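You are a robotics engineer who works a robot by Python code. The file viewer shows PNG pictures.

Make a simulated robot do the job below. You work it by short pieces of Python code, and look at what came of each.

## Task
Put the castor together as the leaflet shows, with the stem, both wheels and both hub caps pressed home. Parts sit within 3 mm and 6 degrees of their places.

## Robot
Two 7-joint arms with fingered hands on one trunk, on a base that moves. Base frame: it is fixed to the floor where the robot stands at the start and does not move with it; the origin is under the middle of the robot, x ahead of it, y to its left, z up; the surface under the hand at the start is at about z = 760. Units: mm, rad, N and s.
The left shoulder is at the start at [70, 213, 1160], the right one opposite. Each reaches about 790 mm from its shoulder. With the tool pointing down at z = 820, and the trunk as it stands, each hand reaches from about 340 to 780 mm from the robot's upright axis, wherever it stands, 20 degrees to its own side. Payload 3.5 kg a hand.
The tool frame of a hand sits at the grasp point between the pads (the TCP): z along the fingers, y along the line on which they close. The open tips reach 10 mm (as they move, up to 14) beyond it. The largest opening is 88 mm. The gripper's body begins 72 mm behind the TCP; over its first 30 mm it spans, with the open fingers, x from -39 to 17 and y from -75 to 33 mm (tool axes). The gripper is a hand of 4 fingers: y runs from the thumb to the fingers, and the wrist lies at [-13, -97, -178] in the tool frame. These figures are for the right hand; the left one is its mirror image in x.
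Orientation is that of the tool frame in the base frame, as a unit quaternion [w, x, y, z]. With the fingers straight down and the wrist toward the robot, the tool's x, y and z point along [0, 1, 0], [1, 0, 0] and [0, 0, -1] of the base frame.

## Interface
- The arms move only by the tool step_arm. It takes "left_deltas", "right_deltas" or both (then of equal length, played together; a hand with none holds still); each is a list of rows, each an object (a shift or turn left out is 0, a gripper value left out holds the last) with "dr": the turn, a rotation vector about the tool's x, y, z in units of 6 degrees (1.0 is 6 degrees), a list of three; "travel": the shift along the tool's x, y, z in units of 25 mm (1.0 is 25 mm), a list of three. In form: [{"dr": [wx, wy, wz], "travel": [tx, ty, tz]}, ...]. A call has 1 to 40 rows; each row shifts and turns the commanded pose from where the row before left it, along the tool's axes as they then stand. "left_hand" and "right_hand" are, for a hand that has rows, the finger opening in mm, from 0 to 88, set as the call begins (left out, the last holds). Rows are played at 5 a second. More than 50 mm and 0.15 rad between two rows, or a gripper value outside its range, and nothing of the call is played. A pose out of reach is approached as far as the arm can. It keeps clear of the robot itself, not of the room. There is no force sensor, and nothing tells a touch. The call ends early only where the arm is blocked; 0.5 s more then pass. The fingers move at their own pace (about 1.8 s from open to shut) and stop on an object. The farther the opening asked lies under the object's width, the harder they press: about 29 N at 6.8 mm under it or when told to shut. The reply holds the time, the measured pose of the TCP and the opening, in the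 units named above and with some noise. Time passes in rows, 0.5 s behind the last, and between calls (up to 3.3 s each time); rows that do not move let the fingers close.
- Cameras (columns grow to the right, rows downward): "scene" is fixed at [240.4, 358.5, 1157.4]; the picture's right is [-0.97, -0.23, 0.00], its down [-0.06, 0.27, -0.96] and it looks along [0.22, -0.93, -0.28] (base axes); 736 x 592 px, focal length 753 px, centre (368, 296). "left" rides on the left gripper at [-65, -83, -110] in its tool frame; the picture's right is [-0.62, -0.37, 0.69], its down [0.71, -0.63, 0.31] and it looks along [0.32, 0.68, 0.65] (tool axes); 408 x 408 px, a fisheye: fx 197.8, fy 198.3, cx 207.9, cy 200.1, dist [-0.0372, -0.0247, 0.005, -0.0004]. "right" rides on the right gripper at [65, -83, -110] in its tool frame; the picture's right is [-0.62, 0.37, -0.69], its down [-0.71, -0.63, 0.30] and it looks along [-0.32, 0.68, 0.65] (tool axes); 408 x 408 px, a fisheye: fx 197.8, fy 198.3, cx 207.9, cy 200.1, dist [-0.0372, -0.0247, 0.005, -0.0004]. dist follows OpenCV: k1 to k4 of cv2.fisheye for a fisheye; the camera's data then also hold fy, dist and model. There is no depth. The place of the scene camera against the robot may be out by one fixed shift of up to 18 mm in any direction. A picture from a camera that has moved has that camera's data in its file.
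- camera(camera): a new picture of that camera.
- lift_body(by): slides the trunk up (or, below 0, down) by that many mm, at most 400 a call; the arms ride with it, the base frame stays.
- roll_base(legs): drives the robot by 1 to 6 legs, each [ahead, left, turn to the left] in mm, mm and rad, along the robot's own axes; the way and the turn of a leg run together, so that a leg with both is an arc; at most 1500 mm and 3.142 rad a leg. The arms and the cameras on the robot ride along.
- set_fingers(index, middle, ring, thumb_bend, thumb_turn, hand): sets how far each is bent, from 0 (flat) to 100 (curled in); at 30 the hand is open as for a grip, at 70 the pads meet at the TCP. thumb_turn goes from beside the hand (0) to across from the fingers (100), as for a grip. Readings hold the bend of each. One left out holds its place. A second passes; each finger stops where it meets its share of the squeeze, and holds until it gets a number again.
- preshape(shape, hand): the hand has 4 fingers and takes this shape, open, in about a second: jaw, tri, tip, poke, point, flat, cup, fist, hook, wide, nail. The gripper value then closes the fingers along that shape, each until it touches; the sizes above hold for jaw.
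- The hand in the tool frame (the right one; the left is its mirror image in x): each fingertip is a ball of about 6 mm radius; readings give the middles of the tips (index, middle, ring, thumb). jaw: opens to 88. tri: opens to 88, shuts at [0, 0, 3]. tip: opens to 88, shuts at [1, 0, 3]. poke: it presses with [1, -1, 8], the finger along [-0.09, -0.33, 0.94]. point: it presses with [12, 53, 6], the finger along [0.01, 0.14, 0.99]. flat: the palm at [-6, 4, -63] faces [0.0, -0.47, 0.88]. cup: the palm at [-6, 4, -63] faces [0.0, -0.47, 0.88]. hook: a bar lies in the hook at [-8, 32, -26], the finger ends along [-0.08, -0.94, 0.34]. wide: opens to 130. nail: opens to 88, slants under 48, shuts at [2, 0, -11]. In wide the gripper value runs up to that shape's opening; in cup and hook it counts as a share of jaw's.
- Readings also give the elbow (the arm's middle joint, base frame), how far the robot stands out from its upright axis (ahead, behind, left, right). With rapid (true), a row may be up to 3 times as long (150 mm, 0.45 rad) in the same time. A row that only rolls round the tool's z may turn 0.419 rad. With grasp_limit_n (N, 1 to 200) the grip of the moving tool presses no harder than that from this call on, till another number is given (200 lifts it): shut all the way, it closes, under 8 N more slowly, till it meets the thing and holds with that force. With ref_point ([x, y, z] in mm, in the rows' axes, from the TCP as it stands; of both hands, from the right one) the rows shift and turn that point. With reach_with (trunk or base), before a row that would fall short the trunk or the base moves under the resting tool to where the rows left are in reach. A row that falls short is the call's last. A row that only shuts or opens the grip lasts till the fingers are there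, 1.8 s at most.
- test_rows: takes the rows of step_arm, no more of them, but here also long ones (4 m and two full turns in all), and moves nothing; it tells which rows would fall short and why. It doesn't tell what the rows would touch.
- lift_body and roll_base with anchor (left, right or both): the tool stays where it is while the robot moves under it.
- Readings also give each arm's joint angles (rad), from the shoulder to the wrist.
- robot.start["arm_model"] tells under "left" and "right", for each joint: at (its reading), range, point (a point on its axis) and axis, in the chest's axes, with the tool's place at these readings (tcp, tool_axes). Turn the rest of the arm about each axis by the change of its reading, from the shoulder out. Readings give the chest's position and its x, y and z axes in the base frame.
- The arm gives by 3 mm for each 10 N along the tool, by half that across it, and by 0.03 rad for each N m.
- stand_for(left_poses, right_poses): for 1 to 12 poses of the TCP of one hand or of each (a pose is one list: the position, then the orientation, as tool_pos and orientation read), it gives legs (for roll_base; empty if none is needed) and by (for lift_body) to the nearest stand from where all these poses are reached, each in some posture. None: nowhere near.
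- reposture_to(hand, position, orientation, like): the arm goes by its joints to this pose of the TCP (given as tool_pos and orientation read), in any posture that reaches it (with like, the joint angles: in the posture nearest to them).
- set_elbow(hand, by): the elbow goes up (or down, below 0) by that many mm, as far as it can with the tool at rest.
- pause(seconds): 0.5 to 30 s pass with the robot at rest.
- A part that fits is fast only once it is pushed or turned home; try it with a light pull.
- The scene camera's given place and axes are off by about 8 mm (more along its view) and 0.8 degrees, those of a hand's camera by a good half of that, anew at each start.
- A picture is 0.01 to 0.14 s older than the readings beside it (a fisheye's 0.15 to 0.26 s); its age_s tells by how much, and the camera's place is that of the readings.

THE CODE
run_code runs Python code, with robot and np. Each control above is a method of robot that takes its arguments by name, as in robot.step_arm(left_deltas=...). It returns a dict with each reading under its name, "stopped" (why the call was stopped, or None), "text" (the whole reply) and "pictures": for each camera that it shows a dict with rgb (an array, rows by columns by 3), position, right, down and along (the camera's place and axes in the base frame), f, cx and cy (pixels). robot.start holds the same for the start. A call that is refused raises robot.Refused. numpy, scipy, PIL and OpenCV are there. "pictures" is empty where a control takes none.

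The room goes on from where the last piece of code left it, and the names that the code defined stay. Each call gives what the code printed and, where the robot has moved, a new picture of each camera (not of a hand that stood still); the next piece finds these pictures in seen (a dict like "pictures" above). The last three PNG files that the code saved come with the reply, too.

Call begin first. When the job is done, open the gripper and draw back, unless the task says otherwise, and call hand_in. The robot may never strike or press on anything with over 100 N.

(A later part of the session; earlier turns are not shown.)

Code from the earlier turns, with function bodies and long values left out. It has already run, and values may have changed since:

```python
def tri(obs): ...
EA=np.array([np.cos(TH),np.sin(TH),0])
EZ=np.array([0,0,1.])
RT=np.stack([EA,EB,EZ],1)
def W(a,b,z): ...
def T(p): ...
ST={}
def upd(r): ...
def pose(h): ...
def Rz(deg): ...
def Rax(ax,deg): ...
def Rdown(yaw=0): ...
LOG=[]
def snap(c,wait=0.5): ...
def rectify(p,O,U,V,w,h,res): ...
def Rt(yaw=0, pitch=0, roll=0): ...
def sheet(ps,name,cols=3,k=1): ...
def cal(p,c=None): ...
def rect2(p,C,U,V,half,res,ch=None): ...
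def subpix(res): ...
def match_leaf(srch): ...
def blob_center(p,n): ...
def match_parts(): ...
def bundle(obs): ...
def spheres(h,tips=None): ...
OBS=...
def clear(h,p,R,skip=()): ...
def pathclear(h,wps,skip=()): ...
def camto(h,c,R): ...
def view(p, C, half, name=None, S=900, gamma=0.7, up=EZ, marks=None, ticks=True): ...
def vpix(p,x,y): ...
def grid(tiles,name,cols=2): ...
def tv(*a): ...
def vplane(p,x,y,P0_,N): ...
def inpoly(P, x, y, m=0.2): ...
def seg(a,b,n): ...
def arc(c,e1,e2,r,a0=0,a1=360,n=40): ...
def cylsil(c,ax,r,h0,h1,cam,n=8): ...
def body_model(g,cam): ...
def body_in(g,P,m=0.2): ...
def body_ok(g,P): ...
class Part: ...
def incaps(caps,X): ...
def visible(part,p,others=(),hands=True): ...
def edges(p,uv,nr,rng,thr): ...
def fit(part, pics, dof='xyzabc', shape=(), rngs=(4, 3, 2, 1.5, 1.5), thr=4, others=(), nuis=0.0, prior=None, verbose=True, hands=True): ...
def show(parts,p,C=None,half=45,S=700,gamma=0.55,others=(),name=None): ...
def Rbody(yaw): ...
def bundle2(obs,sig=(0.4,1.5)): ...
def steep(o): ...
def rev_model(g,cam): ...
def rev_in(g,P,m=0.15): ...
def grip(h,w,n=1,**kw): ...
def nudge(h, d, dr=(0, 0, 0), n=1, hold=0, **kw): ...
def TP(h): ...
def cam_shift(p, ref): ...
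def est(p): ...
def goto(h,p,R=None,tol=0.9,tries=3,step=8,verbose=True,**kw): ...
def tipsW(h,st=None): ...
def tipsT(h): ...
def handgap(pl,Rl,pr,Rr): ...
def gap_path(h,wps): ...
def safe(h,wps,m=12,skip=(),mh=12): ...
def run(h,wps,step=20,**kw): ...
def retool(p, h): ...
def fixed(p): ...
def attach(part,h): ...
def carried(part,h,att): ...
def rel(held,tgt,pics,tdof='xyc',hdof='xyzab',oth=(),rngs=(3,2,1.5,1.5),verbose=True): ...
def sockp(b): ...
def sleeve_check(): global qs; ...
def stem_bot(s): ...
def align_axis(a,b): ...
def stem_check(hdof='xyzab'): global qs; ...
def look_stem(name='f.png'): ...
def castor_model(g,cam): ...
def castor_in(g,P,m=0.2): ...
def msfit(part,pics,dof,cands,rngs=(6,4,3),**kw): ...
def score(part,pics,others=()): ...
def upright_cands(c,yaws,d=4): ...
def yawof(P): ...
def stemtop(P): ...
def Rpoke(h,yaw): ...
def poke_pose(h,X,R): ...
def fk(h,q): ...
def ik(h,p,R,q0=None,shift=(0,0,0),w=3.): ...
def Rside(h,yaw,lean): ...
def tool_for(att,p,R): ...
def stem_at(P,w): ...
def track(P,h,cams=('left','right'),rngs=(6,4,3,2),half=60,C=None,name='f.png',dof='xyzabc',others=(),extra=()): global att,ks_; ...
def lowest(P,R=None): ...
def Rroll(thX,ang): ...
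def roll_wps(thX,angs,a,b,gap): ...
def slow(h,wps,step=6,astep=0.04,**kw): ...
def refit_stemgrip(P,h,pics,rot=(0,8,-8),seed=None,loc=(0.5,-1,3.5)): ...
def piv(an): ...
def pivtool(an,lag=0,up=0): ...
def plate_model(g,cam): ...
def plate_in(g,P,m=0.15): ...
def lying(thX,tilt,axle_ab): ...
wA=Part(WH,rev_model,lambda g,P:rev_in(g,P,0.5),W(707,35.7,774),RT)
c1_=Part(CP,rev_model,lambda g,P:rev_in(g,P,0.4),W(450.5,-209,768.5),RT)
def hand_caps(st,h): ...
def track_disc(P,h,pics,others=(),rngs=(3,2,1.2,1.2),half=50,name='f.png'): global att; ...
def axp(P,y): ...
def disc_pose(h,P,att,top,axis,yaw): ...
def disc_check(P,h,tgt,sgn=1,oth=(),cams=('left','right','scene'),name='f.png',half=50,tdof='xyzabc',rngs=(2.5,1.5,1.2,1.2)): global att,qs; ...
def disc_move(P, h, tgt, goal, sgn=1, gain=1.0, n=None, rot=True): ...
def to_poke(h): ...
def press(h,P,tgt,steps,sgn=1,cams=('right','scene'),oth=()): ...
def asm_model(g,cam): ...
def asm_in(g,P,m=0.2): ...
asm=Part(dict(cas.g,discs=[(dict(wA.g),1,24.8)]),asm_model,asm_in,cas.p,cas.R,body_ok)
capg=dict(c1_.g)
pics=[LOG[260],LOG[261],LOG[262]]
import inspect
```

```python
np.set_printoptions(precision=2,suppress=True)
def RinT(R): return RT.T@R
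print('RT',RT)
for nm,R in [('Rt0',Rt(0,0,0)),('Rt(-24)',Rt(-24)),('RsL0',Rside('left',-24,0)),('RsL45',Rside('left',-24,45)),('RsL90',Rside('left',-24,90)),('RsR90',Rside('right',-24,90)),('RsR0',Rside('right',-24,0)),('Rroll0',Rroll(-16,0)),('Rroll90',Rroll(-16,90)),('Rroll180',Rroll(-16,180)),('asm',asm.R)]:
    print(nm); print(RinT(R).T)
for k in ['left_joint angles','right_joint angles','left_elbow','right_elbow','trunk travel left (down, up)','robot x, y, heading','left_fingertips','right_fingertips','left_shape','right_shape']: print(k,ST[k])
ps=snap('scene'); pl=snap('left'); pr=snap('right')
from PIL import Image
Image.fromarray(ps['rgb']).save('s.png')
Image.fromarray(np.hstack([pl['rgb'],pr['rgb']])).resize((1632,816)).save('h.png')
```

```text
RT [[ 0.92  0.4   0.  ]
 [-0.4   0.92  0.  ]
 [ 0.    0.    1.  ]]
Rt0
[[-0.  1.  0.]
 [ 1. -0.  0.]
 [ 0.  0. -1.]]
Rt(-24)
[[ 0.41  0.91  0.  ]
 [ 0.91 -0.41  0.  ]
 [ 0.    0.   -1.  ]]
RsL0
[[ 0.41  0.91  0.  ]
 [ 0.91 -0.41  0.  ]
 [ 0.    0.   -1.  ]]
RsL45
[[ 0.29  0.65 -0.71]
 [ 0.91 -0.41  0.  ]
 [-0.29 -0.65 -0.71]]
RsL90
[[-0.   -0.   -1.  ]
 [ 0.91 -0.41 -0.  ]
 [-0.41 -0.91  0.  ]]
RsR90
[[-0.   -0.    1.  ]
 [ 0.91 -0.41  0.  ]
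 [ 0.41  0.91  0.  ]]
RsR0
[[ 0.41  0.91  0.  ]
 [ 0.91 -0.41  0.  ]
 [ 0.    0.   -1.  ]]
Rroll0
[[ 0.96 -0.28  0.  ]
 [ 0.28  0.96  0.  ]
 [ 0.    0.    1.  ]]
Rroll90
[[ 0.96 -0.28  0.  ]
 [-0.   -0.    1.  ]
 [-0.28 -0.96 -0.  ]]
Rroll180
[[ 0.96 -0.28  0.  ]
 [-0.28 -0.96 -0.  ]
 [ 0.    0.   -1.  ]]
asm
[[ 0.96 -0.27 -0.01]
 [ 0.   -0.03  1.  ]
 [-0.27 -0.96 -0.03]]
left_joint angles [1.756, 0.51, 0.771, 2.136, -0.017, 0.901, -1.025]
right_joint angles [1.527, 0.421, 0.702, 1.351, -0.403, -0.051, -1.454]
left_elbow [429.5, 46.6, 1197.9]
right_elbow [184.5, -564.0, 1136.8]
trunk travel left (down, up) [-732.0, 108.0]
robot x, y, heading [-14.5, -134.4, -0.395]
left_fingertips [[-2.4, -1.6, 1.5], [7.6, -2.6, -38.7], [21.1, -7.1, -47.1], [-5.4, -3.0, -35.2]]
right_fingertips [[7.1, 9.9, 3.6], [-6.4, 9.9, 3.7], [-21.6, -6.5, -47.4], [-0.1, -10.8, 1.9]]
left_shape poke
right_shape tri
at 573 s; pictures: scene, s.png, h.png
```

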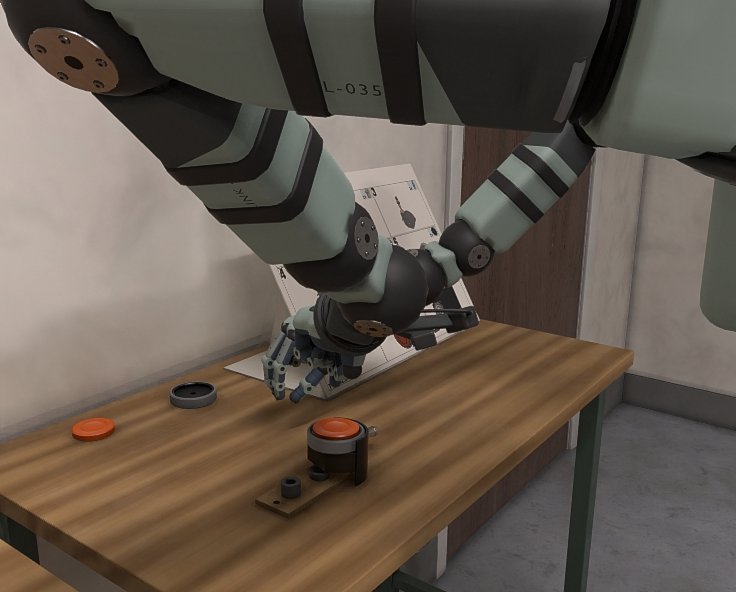

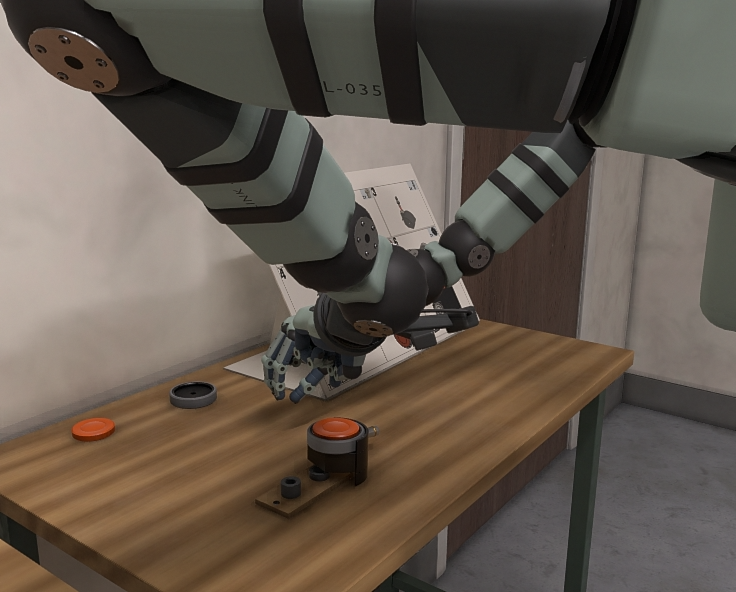

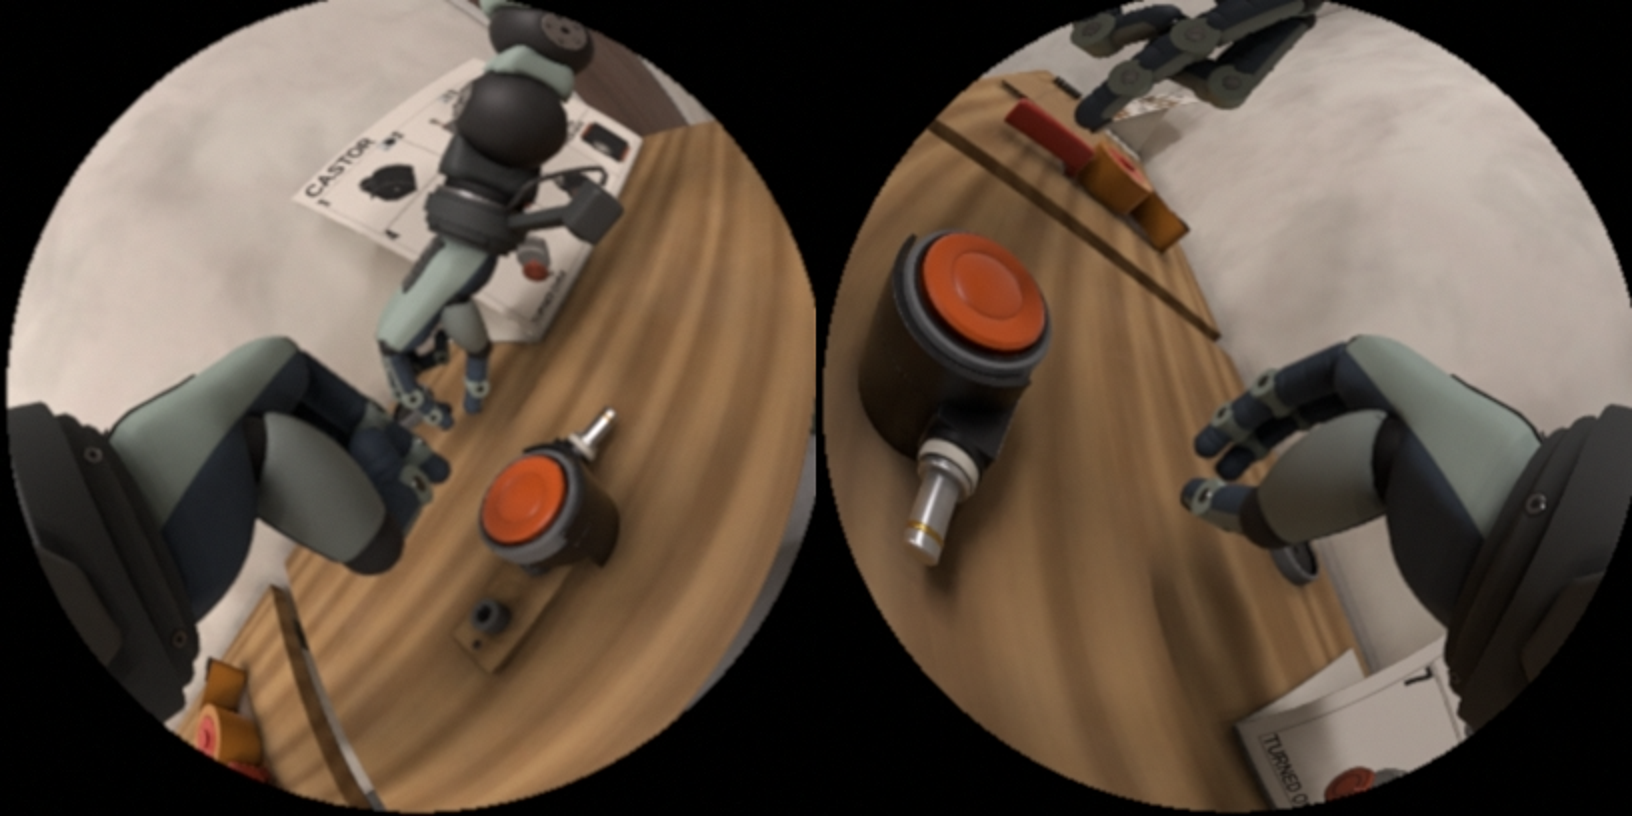

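```python
upd(robot.preshape(shape='tri',hand='left')); grip('left',76,n=4)
Rg=Rt(-24)
tp=np.array(ST['left_fingertips']); print(tp)
mid=((tp[0]+tp[1])/2+tp[3])/2; print('mid',mid)
pg=axp(asm,18)-Rg@mid
print(T(pg))
if safe('left',[(pg+EZ*45,Rg)],skip=('body','stem','holder'),m=8,mh=8):
    goto('left',pg+EZ*45,Rg)
    track(asm,None,cams=('left','right','scene'),rngs=(3,2))
```

```text
left ask 76 width 74.2 tips [[-6.8, 43.5, 2.3], [8.2, 43.6, 3.5], [21.3, -5.8, -45.5], [-0.1, -43.5, 1.7]] [36.0, 35.0, 95.0, 37.0, 98.0]
[[ -6.8  43.5   2.3]
 [  8.2  43.6   3.5]
 [ 21.3  -5.8 -45.5]
 [ -0.1 -43.5   1.7]]
mid [0.3  0.02 2.3 ]
[ 524.18 -119.23  806.21]
OK [array([ 524.18, -119.23,  851.21])] [(80.7, 'table', 1)] [(22.8, 6, 5)] every row is in reach
left at T [ 523.42 -119.4   850.8 ] err [0.77 0.17 0.41] [ 0.16  0.16 -0.01] w 74.6 j [1.806, 0.258, 0.956, 1.89, 0.682, 0.536, -0.499]
fit T [ 523.73 -118.3   786.34] moved [-0.69 -0.88  0.95] turn [-0.54 -0.22 -0.32] sd [0.35 0.35 0.34 0.11 0.12 0.13] n 1102 med|r| 0.28 {}
X [ 0.96 -0.28 -0.01] Y [ 0.   -0.04  1.  ] Z [-0.28 -0.96 -0.03] score 0.59
at 579 s; pictures: scene, left, f.png
```

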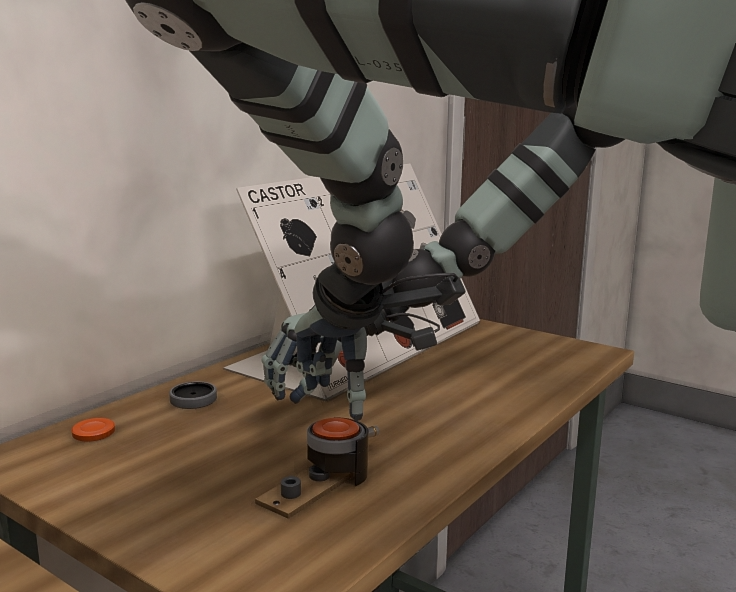

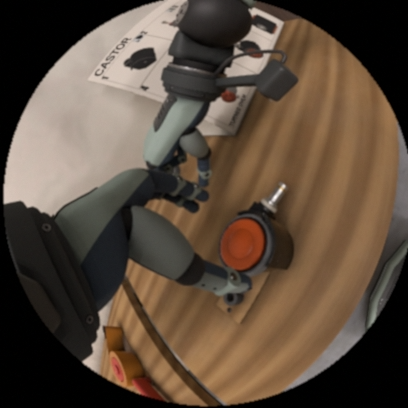

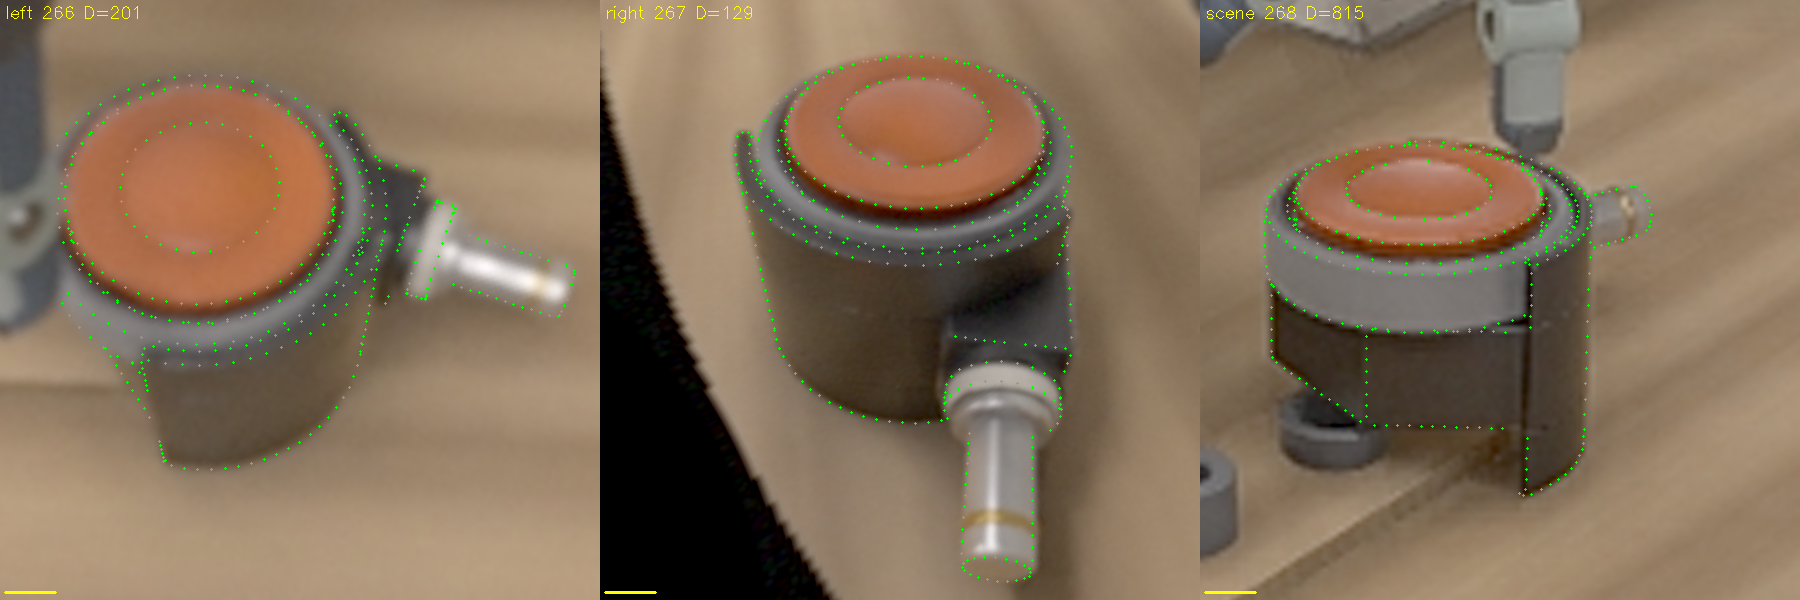

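```python
thX=np.degrees(np.arctan2(T(asm.R[:,0])[1],T(asm.R[:,0])[0])); print(thX)
Rg=align_axis(EZ,asm.R[:,1])@Rt(thX-8)
pg=axp(asm,17.8)-Rg@mid
goto('left',pg+EZ*15,Rg,step=6); goto('left',pg,Rg,step=3)
def tips_in(P,h): 
    X=(tipsW(h)-P.p)@P.R
    print(h,'tips in body',X.round(1).tolist(),'ang',np.degrees(np.arctan2(X[:,2],X[:,0])).round(0),'r',np.hypot(X[:,0],X[:,2]).round(1)); return X
track(asm,None,cams=('left','right','scene'),rngs=(3,2)); tips_in(asm,'left')
```

```text
-15.998699767211866
left at T [ 523.52 -118.38  820.9 ] err [ 0.1  -0.91  0.52] [-0.19  0.25  0.25] w 74.6 j [1.749, 0.204, 0.913, 1.836, 0.668, 0.571, -0.513]
left at T [ 524.9  -117.02  805.3 ] err [-1.28 -2.26  1.12] [-0.04 -0.39 -0.01] w 74.6 j [1.717, 0.197, 0.892, 1.798, 0.628, 0.564, -0.541]
fit T [ 524.29 -118.61  786.25] moved [-0.48 -0.66  0.72] turn [-0.08  0.08  0.08] sd [0.35 0.34 0.33 0.11 0.12 0.13] n 949 med|r| 0.29 {}
X [ 0.96 -0.28 -0.01] Y [ 0.   -0.04  1.  ] Z [-0.28 -0.96 -0.04] score 0.59
left tips in body [[42.1, 16.5, 10.6], [44.3, 15.3, -4.2], [-2.5, 64.6, -24.2], [-43.1, 17.7, -8.1]] ang [  14.   -5.  -96. -169.] r [43.4 44.5 24.3 43.9]
at 585 s; pictures: scene, left, f.png
```

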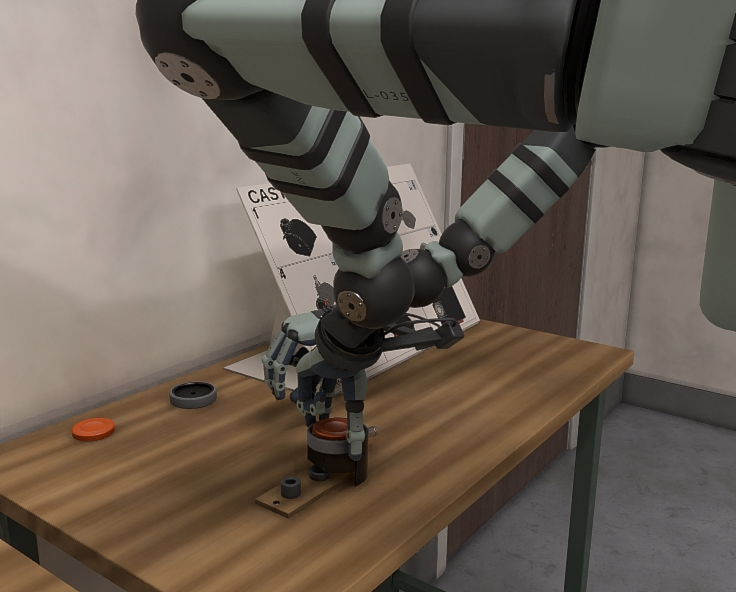

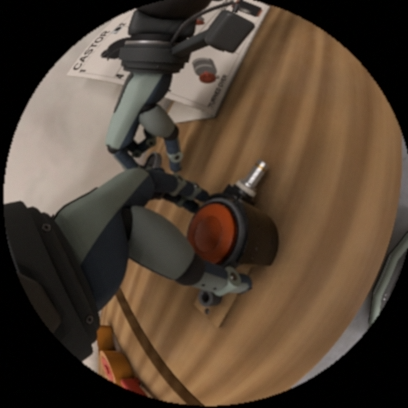

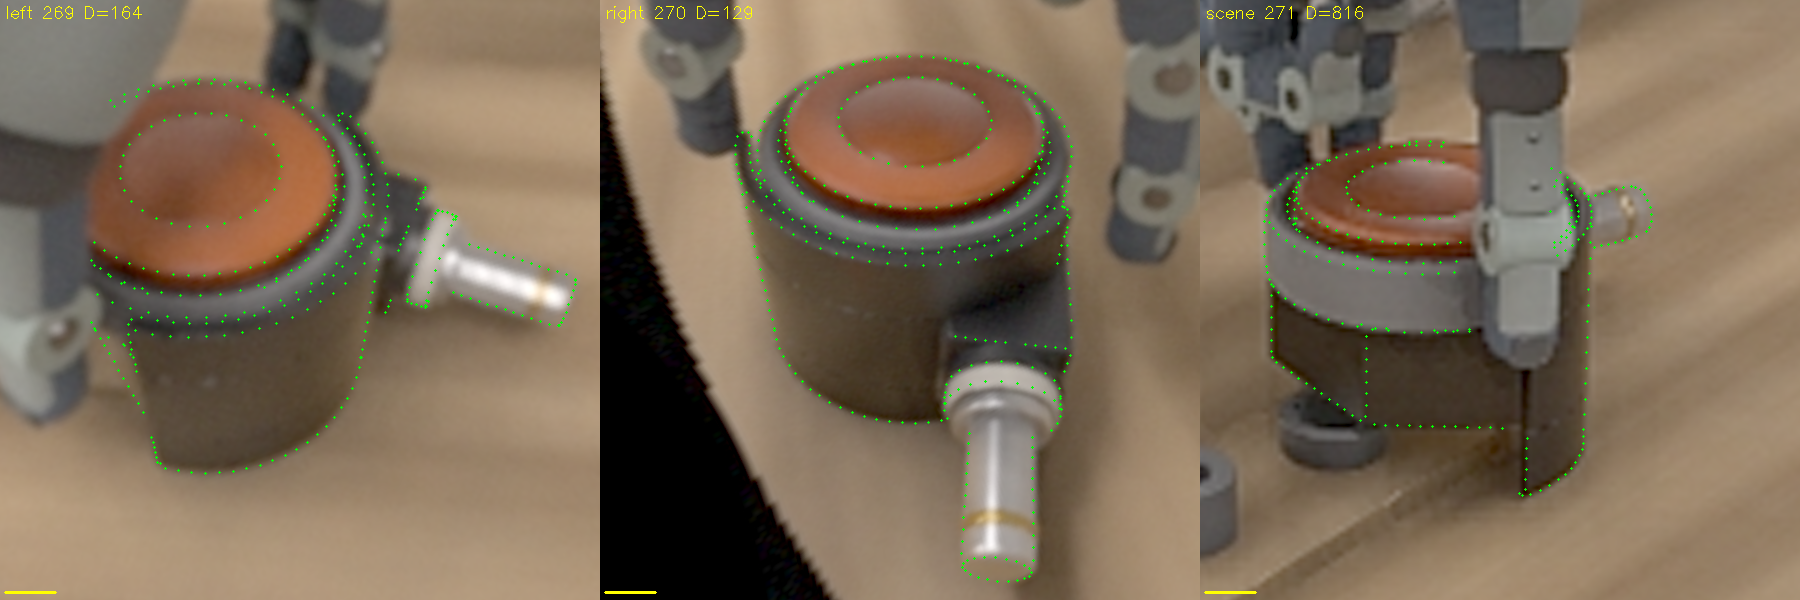

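```python
nudge('left',(-0.9,-1.9,1.2),n=1,hold=2); print(TP('left')); tips_in(asm,'left')
grip('left',50,n=10,grasp_limit_n=7)
track(asm,None,cams=('left','right','scene'),rngs=(3,2)); tips_in(asm,'left')
```

```text
[ 521.67 -119.39  808.3 ]
left tips in body [[39.6, 19.6, 13.5], [41.8, 18.4, -1.3], [-5.1, 67.5, -21.3], [-45.6, 20.5, -5.3]] ang [  19.   -2. -103. -173.] r [41.8 41.8 21.9 45.9]
left ask 50 width 52.8 tips [[-7.9, 32.8, 2.9], [6.7, 34.4, 3.0], [21.1, -4.8, -54.8], [0.2, -32.6, 1.9]] [45.0, 45.0, 100.0, 47.0, 99.0]
fit T [ 523.54 -118.77  786.25] moved [-0.65 -0.88  0.84] turn [-0.47 -0.   -0.25] sd [0.35 0.34 0.33 0.11 0.12 0.14] n 931 med|r| 0.29 {}
X [ 0.95 -0.3  -0.  ] Y [-0.01 -0.04  1.  ] Z [-0.3  -0.95 -0.04] score 0.57
left tips in body [[30.0, 18.5, 12.0], [33.3, 18.3, -2.3], [-2.9, 76.5, -21.8], [-34.0, 20.5, -3.9]] ang [  22.   -4.  -98. -173.] r [32.3 33.4 22.  34.2]
at 589 s; pictures: scene, left, f.png
```

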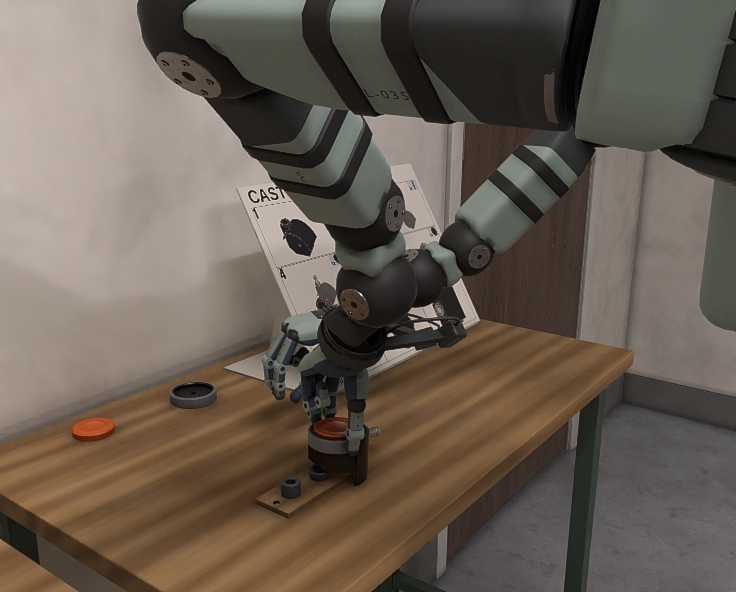

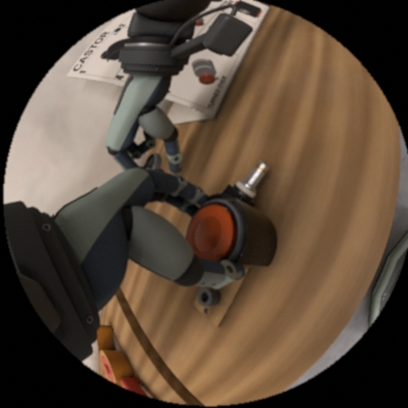

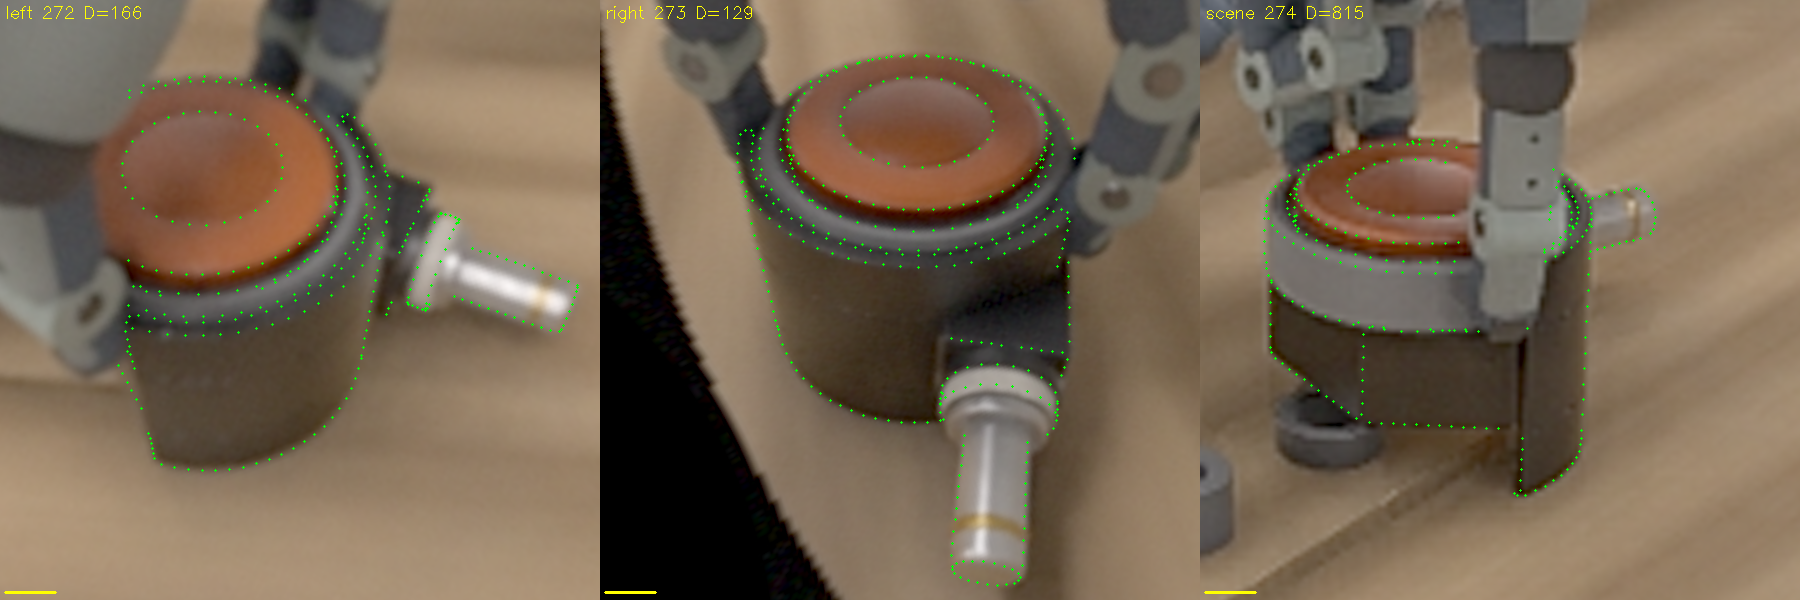

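```python
grip('left',42,n=6,grasp_limit_n=18)
track(asm,None,cams=('left','right','scene'),rngs=(3,2),name='e.png'); tips_in(asm,'left')
att=attach(asm,'left'); z0=T(asm.p)[2]
nudge('left',(0,0,5),n=4,hold=2)
track(asm,'left',cams=('left','right','scene'),rngs=(4,3,2)); tips_in(asm,'left'); print('rise',T(asm.p)[2]-z0)
```

```text
left ask 42 width 49.2 tips [[-7.2, 32.7, 3.5], [7.7, 33.2, 3.0], [20.5, -2.8, -54.5], [-0.7, -32.3, 2.8]] [46.0, 46.0, 100.0, 50.0, 99.0]
fit T [ 523.41 -119.17  786.22] moved [-0.57 -1.02  0.83] turn [-0.5   0.02 -0.27] sd [0.35 0.34 0.33 0.11 0.12 0.13] n 917 med|r| 0.28 {}
X [ 0.96 -0.29 -0.  ] Y [-0.01 -0.04  1.  ] Z [-0.29 -0.96 -0.04] score 0.58
left tips in body [[29.9, 18.0, 11.0], [32.3, 18.4, -3.7], [-0.9, 76.4, -21.1], [-33.8, 19.7, -3.5]] ang [  20.   -7.  -92. -174.] r [31.9 32.5 21.2 33.9]
fit T [ 523.02 -119.49  790.91] moved [-0.68 -1.04  0.7 ] turn [-0.75 -0.01 -0.35] sd [0.35 0.34 0.33 0.11 0.12 0.14] n 907 med|r| 0.28 {}
X [ 0.95 -0.3  -0.  ] Y [-0.02 -0.07  1.  ] Z [-0.3  -0.95 -0.07] score 0.57
left in-hand change [ 0.6  -1.36 -1.33] [0.21 2.06 0.61] w 49.3 [[-8.4, 31.9, 3.4], [6.6, 33.3, 3.4], [20.5, -2.8, -54.5], [-0.4, -31.5, 2.5]]
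left tips in body [[30.4, 17.2, 11.9], [33.5, 16.5, -2.8], [0.2, 74.2, -23.1], [-31.7, 18.6, -3.2]] ang [  21.   -5.  -90. -174.] r [32.6 33.6 23.1 31.9]
rise 4.685760751234739
at 594 s; pictures: scene, left, e.png, f.png
```

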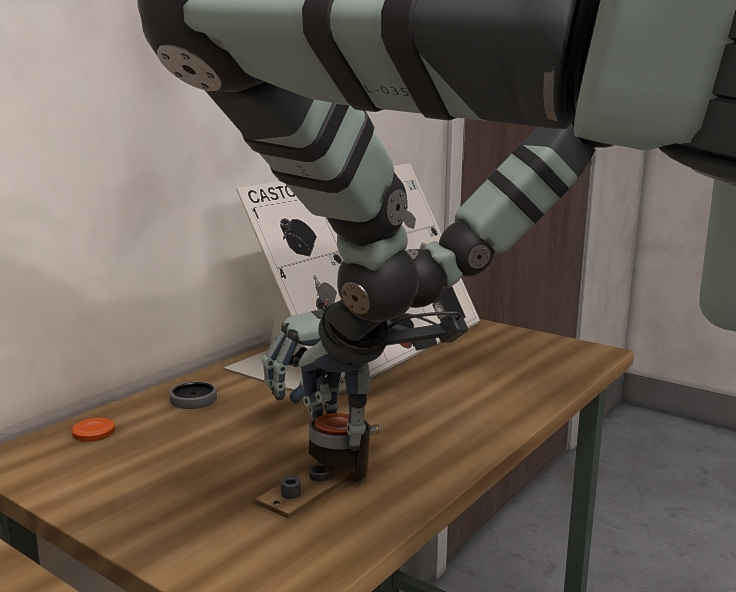

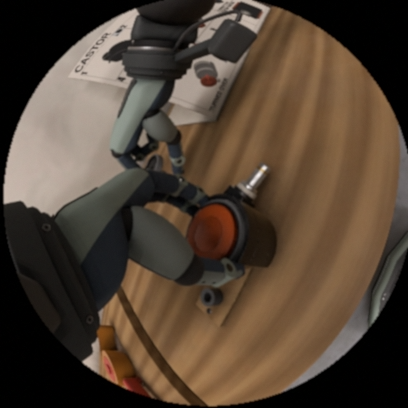

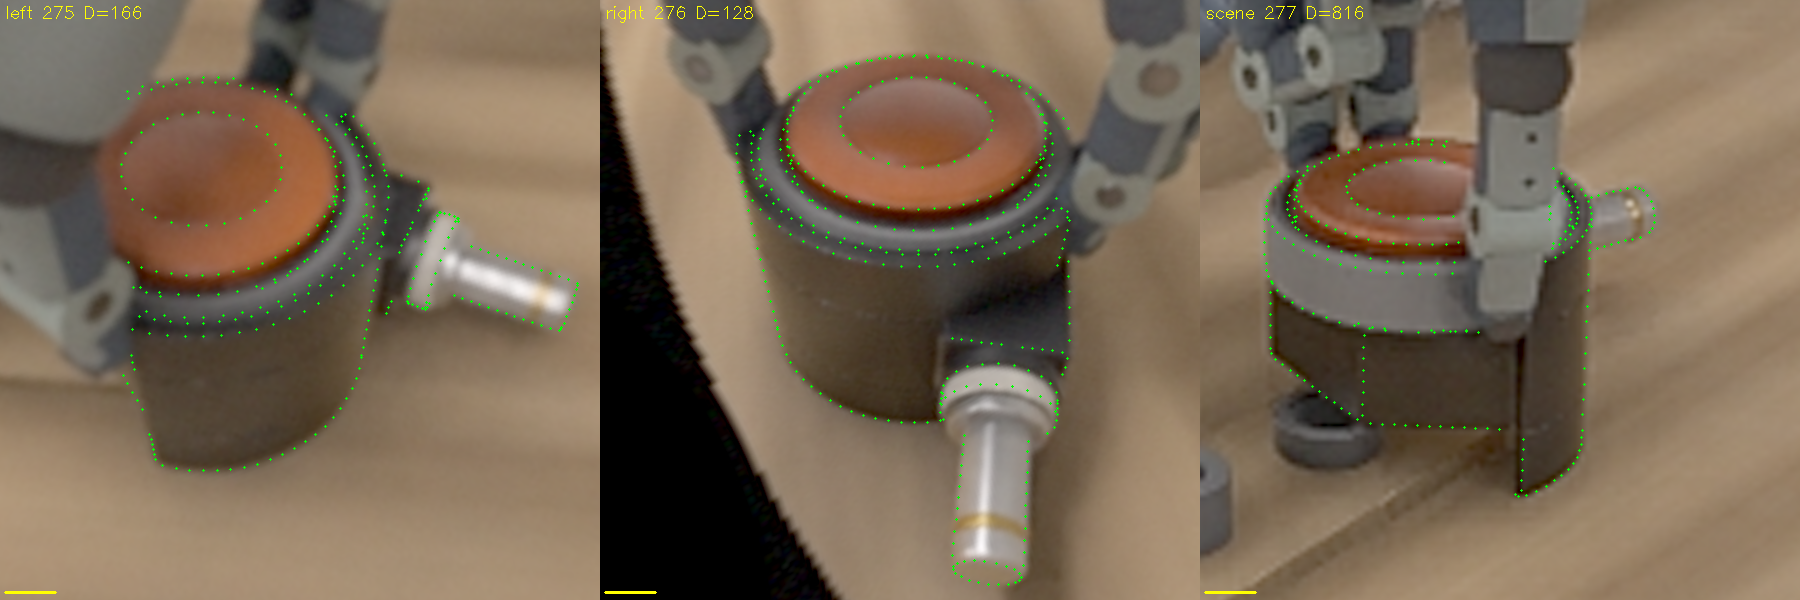

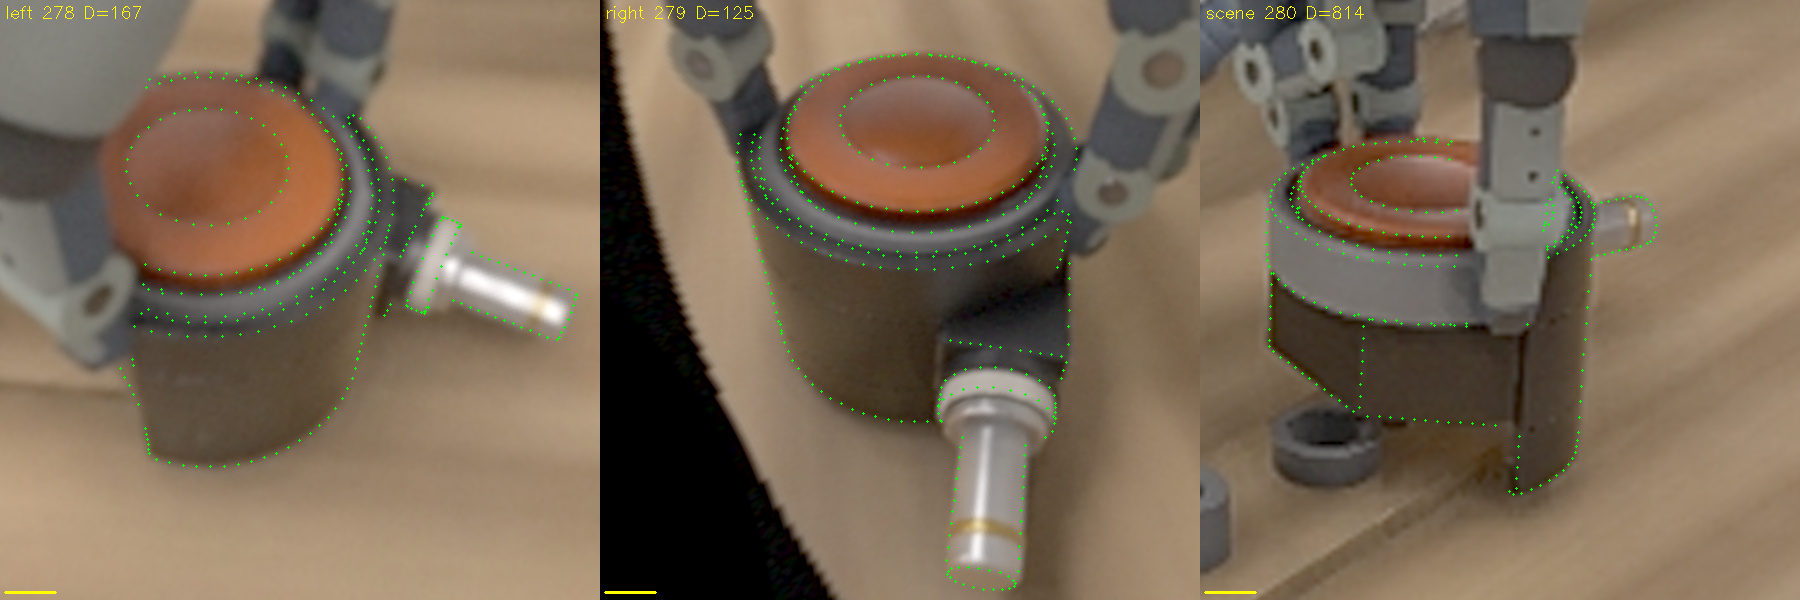

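```python
grip('left',38,n=4,grasp_limit_n=25)
nudge('left',(0,0,6),n=3,hold=1)
track(asm,'left',cams=('left','right','scene'),rngs=(4,3,2),name='e.png'); tips_in(asm,'left')
upd(robot.pause(seconds=4))
track(asm,'left',cams=('left','right','scene'),rngs=(4,3,2)); tips_in(asm,'left')
```

```text
left ask 38 width 45.7 tips [[-6.8, 32.1, 2.7], [8.1, 32.4, 3.0], [20.5, -2.8, -54.5], [-2.4, -31.8, 3.3]] [46.0, 46.0, 100.0, 54.0, 98.0]
fit T [ 524.18 -118.68  795.83] moved [-0.65 -0.83  0.89] turn [-0.37  0.07 -0.23] sd [0.35 0.34 0.34 0.1  0.12 0.13] n 880 med|r| 0.29 {}
X [ 0.95 -0.3  -0.  ] Y [-0.02 -0.07  1.  ] Z [-0.3  -0.95 -0.08] score 0.58
left in-hand change [2.63 0.65 2.05] [-0.01  0.18 -0.05] w 45.3 [[-6.8, 32.1, 2.7], [8.1, 32.4, 3.0], [20.5, -2.8, -54.5], [0.4, -31.7, 3.6]]
left tips in body [[29.9, 20.0, 12.7], [31.8, 19.0, -2.0], [-0.7, 76.3, -20.8], [-32.7, 19.6, -1.6]] ang [  23.   -4.  -92. -177.] r [32.5 31.9 20.8 32.8]
fit T [ 524.16 -118.76  795.75] moved [-0.66 -0.92  0.95] turn [-0.26  0.01 -0.27] sd [0.35 0.34 0.34 0.11 0.12 0.14] n 877 med|r| 0.29 {}
X [ 0.95 -0.3  -0.  ] Y [-0.02 -0.07  1.  ] Z [-0.3  -0.95 -0.08] score 0.58
left in-hand change [-0.08  0.01 -0.03] [ 0.01  0.03 -0.03] w 45.3 [[-6.8, 32.1, 2.7], [8.1, 32.4, 3.0], [20.5, -2.8, -54.5], [-0.5, -32.0, 3.5]]
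left tips in body [[29.9, 20.0, 12.7], [31.8, 19.0, -2.1], [-0.6, 76.3, -21.0], [-33.1, 19.7, -0.8]] ang [  23.   -4.  -92. -179.] r [32.4 31.9 21.  33.1]
at 601 s; pictures: scene, left, e.png, f.png
```

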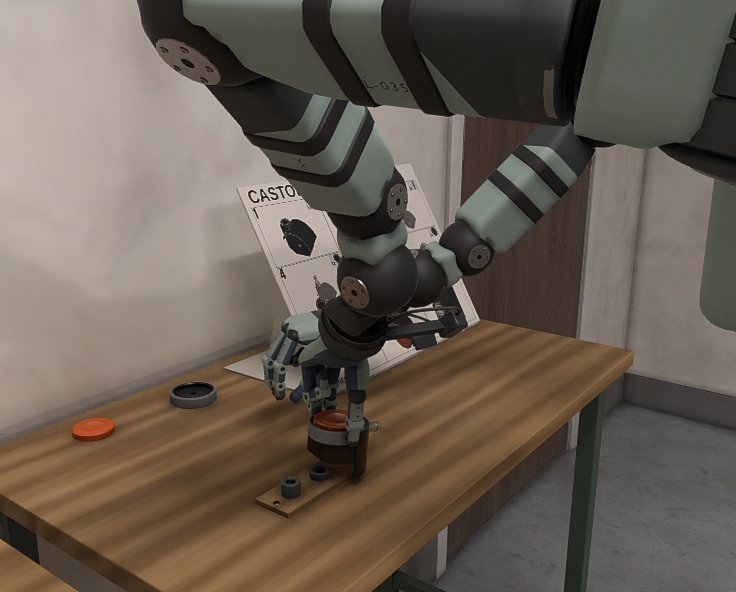

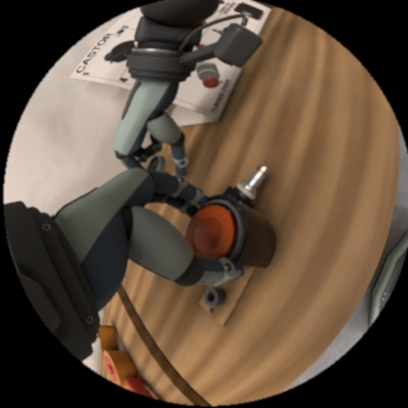

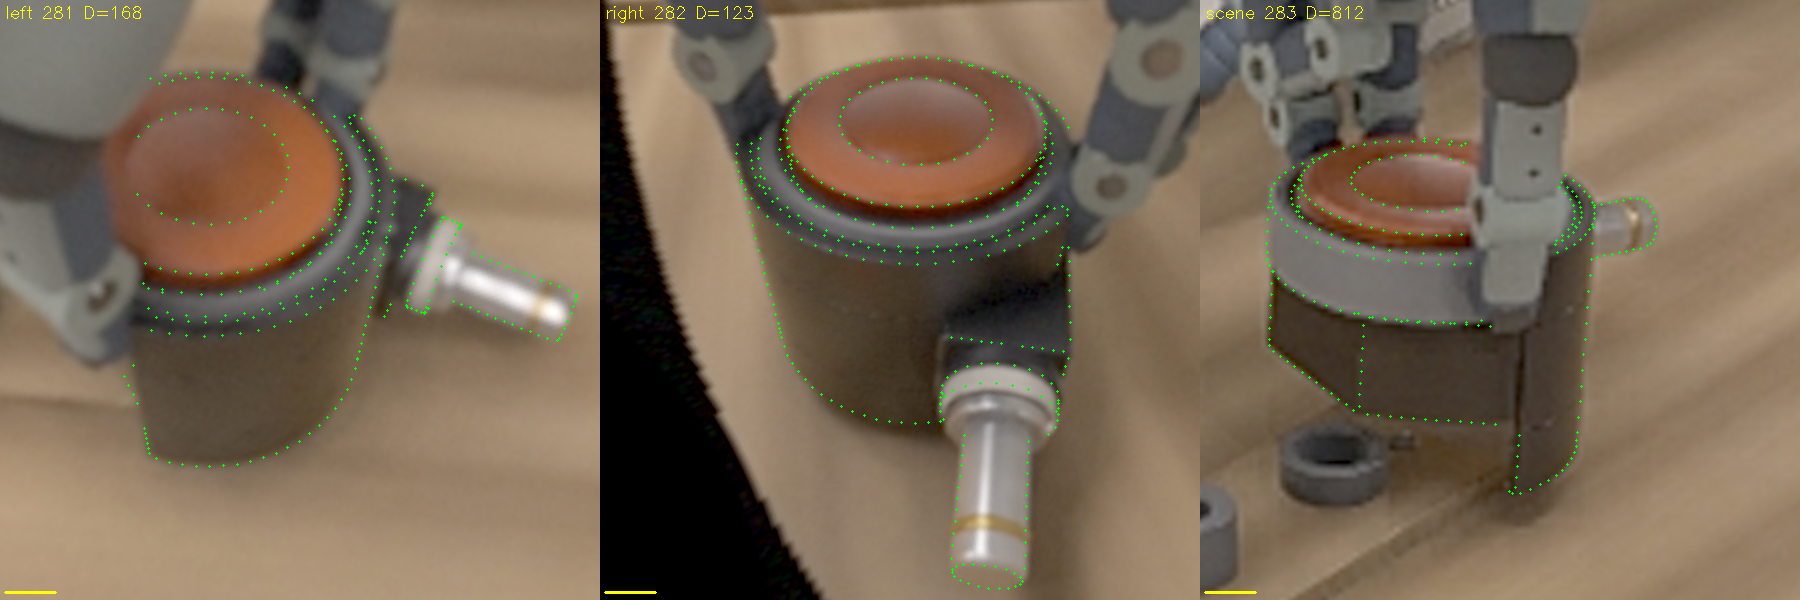

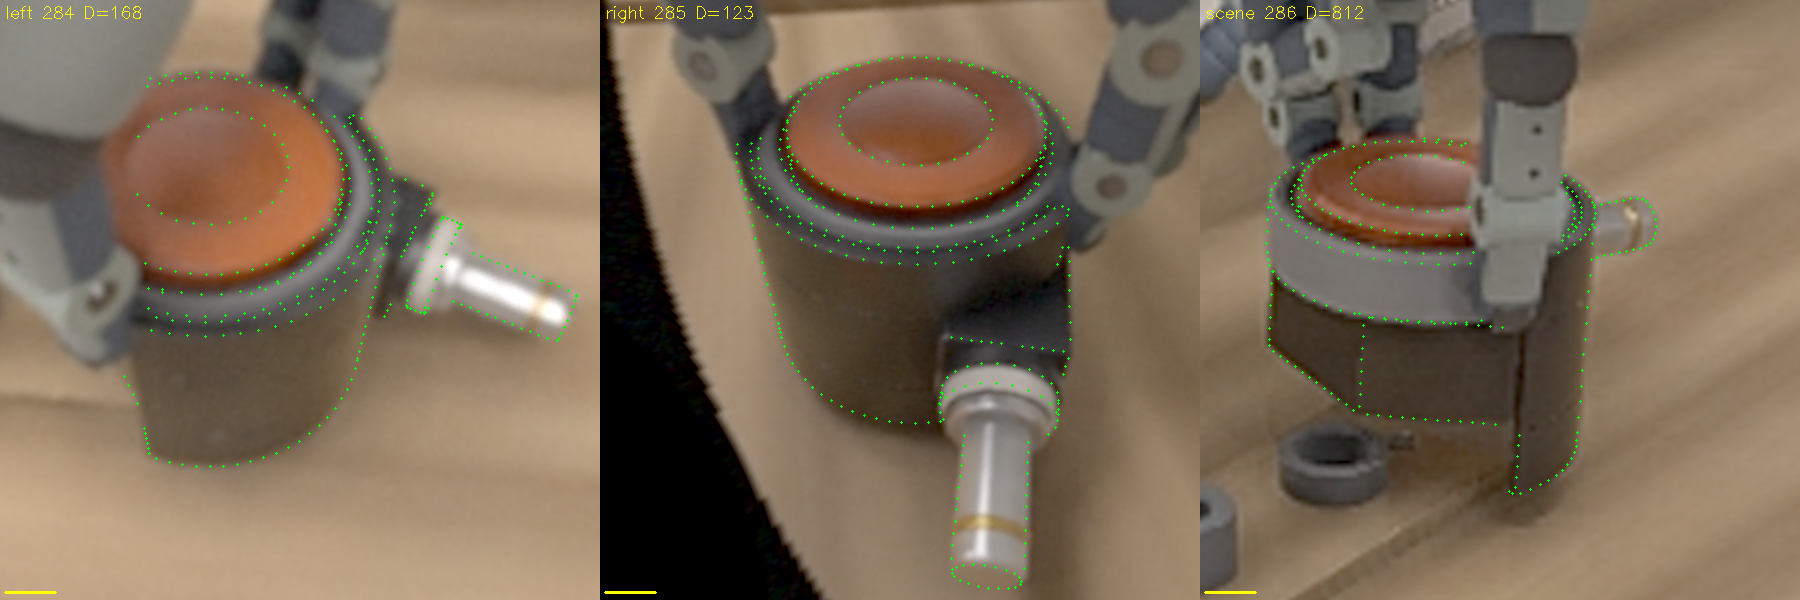

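```python
p0,R0=pose('left')
D=align_axis(asm.R[:,1],W(0,-0.035,1)/np.linalg.norm([0,0.035,1]))
pt=W(524.3,-117.5,786.3+3)
slow('left',[(pt+D@(p0-asm.p),D@R0)],step=2,astep=0.02)
track(asm,'left',cams=('left','right','scene'),rngs=(4,3,2),name='e.png'); print('axle tip',T(axp(asm,-20.3)),'lowest',T(asm.p)[2]+lowest(asm))
dz=786.2-T(asm.p)[2]
nudge('left',(0,0,dz-0.3),n=3,hold=2)
track(asm,'left',cams=('left','right','scene'),rngs=(4,3,2)); print('axle tip',T(axp(asm,-20.3)),'lowest',T(asm.p)[2]+lowest(asm))
```

```text
left at T [ 522.99 -118.17  812.3 ] err [-0.49 -1.8  -0.29] [0.05 0.18 0.11] j [1.728, 0.23, 0.894, 1.817, 0.588, 0.543, -0.557]
fit T [ 524.7  -118.54  790.63] moved [-0.84 -0.79  1.14] turn [0.2  0.05 0.06] sd [0.35 0.34 0.33 0.11 0.12 0.14] n 919 med|r| 0.28 {}
X [ 0.95 -0.3  -0.  ] Y [-0.01 -0.03  1.  ] Z [-0.3  -0.95 -0.03] score 0.58
left in-hand change [-2.59  0.69 -0.71] [ 0.11  0.07 -0.04] w 45.2 [[-6.8, 32.1, 2.7], [8.1, 32.4, 3.0], [20.5, -2.8, -54.5], [-0.5, -32.0, 3.5]]
axle tip [ 524.83 -117.84  770.34] lowest 764.7652248962584
fit T [ 524.28 -117.88  786.64] moved [-0.61 -0.7   1.01] turn [-0.55 -0.15 -0.52] sd [0.35 0.34 0.34 0.11 0.12 0.13] n 900 med|r| 0.29 {}
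X [ 0.95 -0.3  -0.  ] Y [-0.01 -0.04  1.  ] Z [-0.3  -0.95 -0.04] score 0.57
left in-hand change [ 1.81 -1.29 -0.32] [-0.03  0.19 -0.04] w 45.2 [[-6.8, 32.1, 2.7], [8.1, 32.4, 3.0], [20.5, -2.8, -54.5], [-0.5, -32.0, 3.5]]
axle tip [ 524.44 -117.11  766.36] lowest 760.677511774048
at 604 s; pictures: scene, left, e.png, f.png
```

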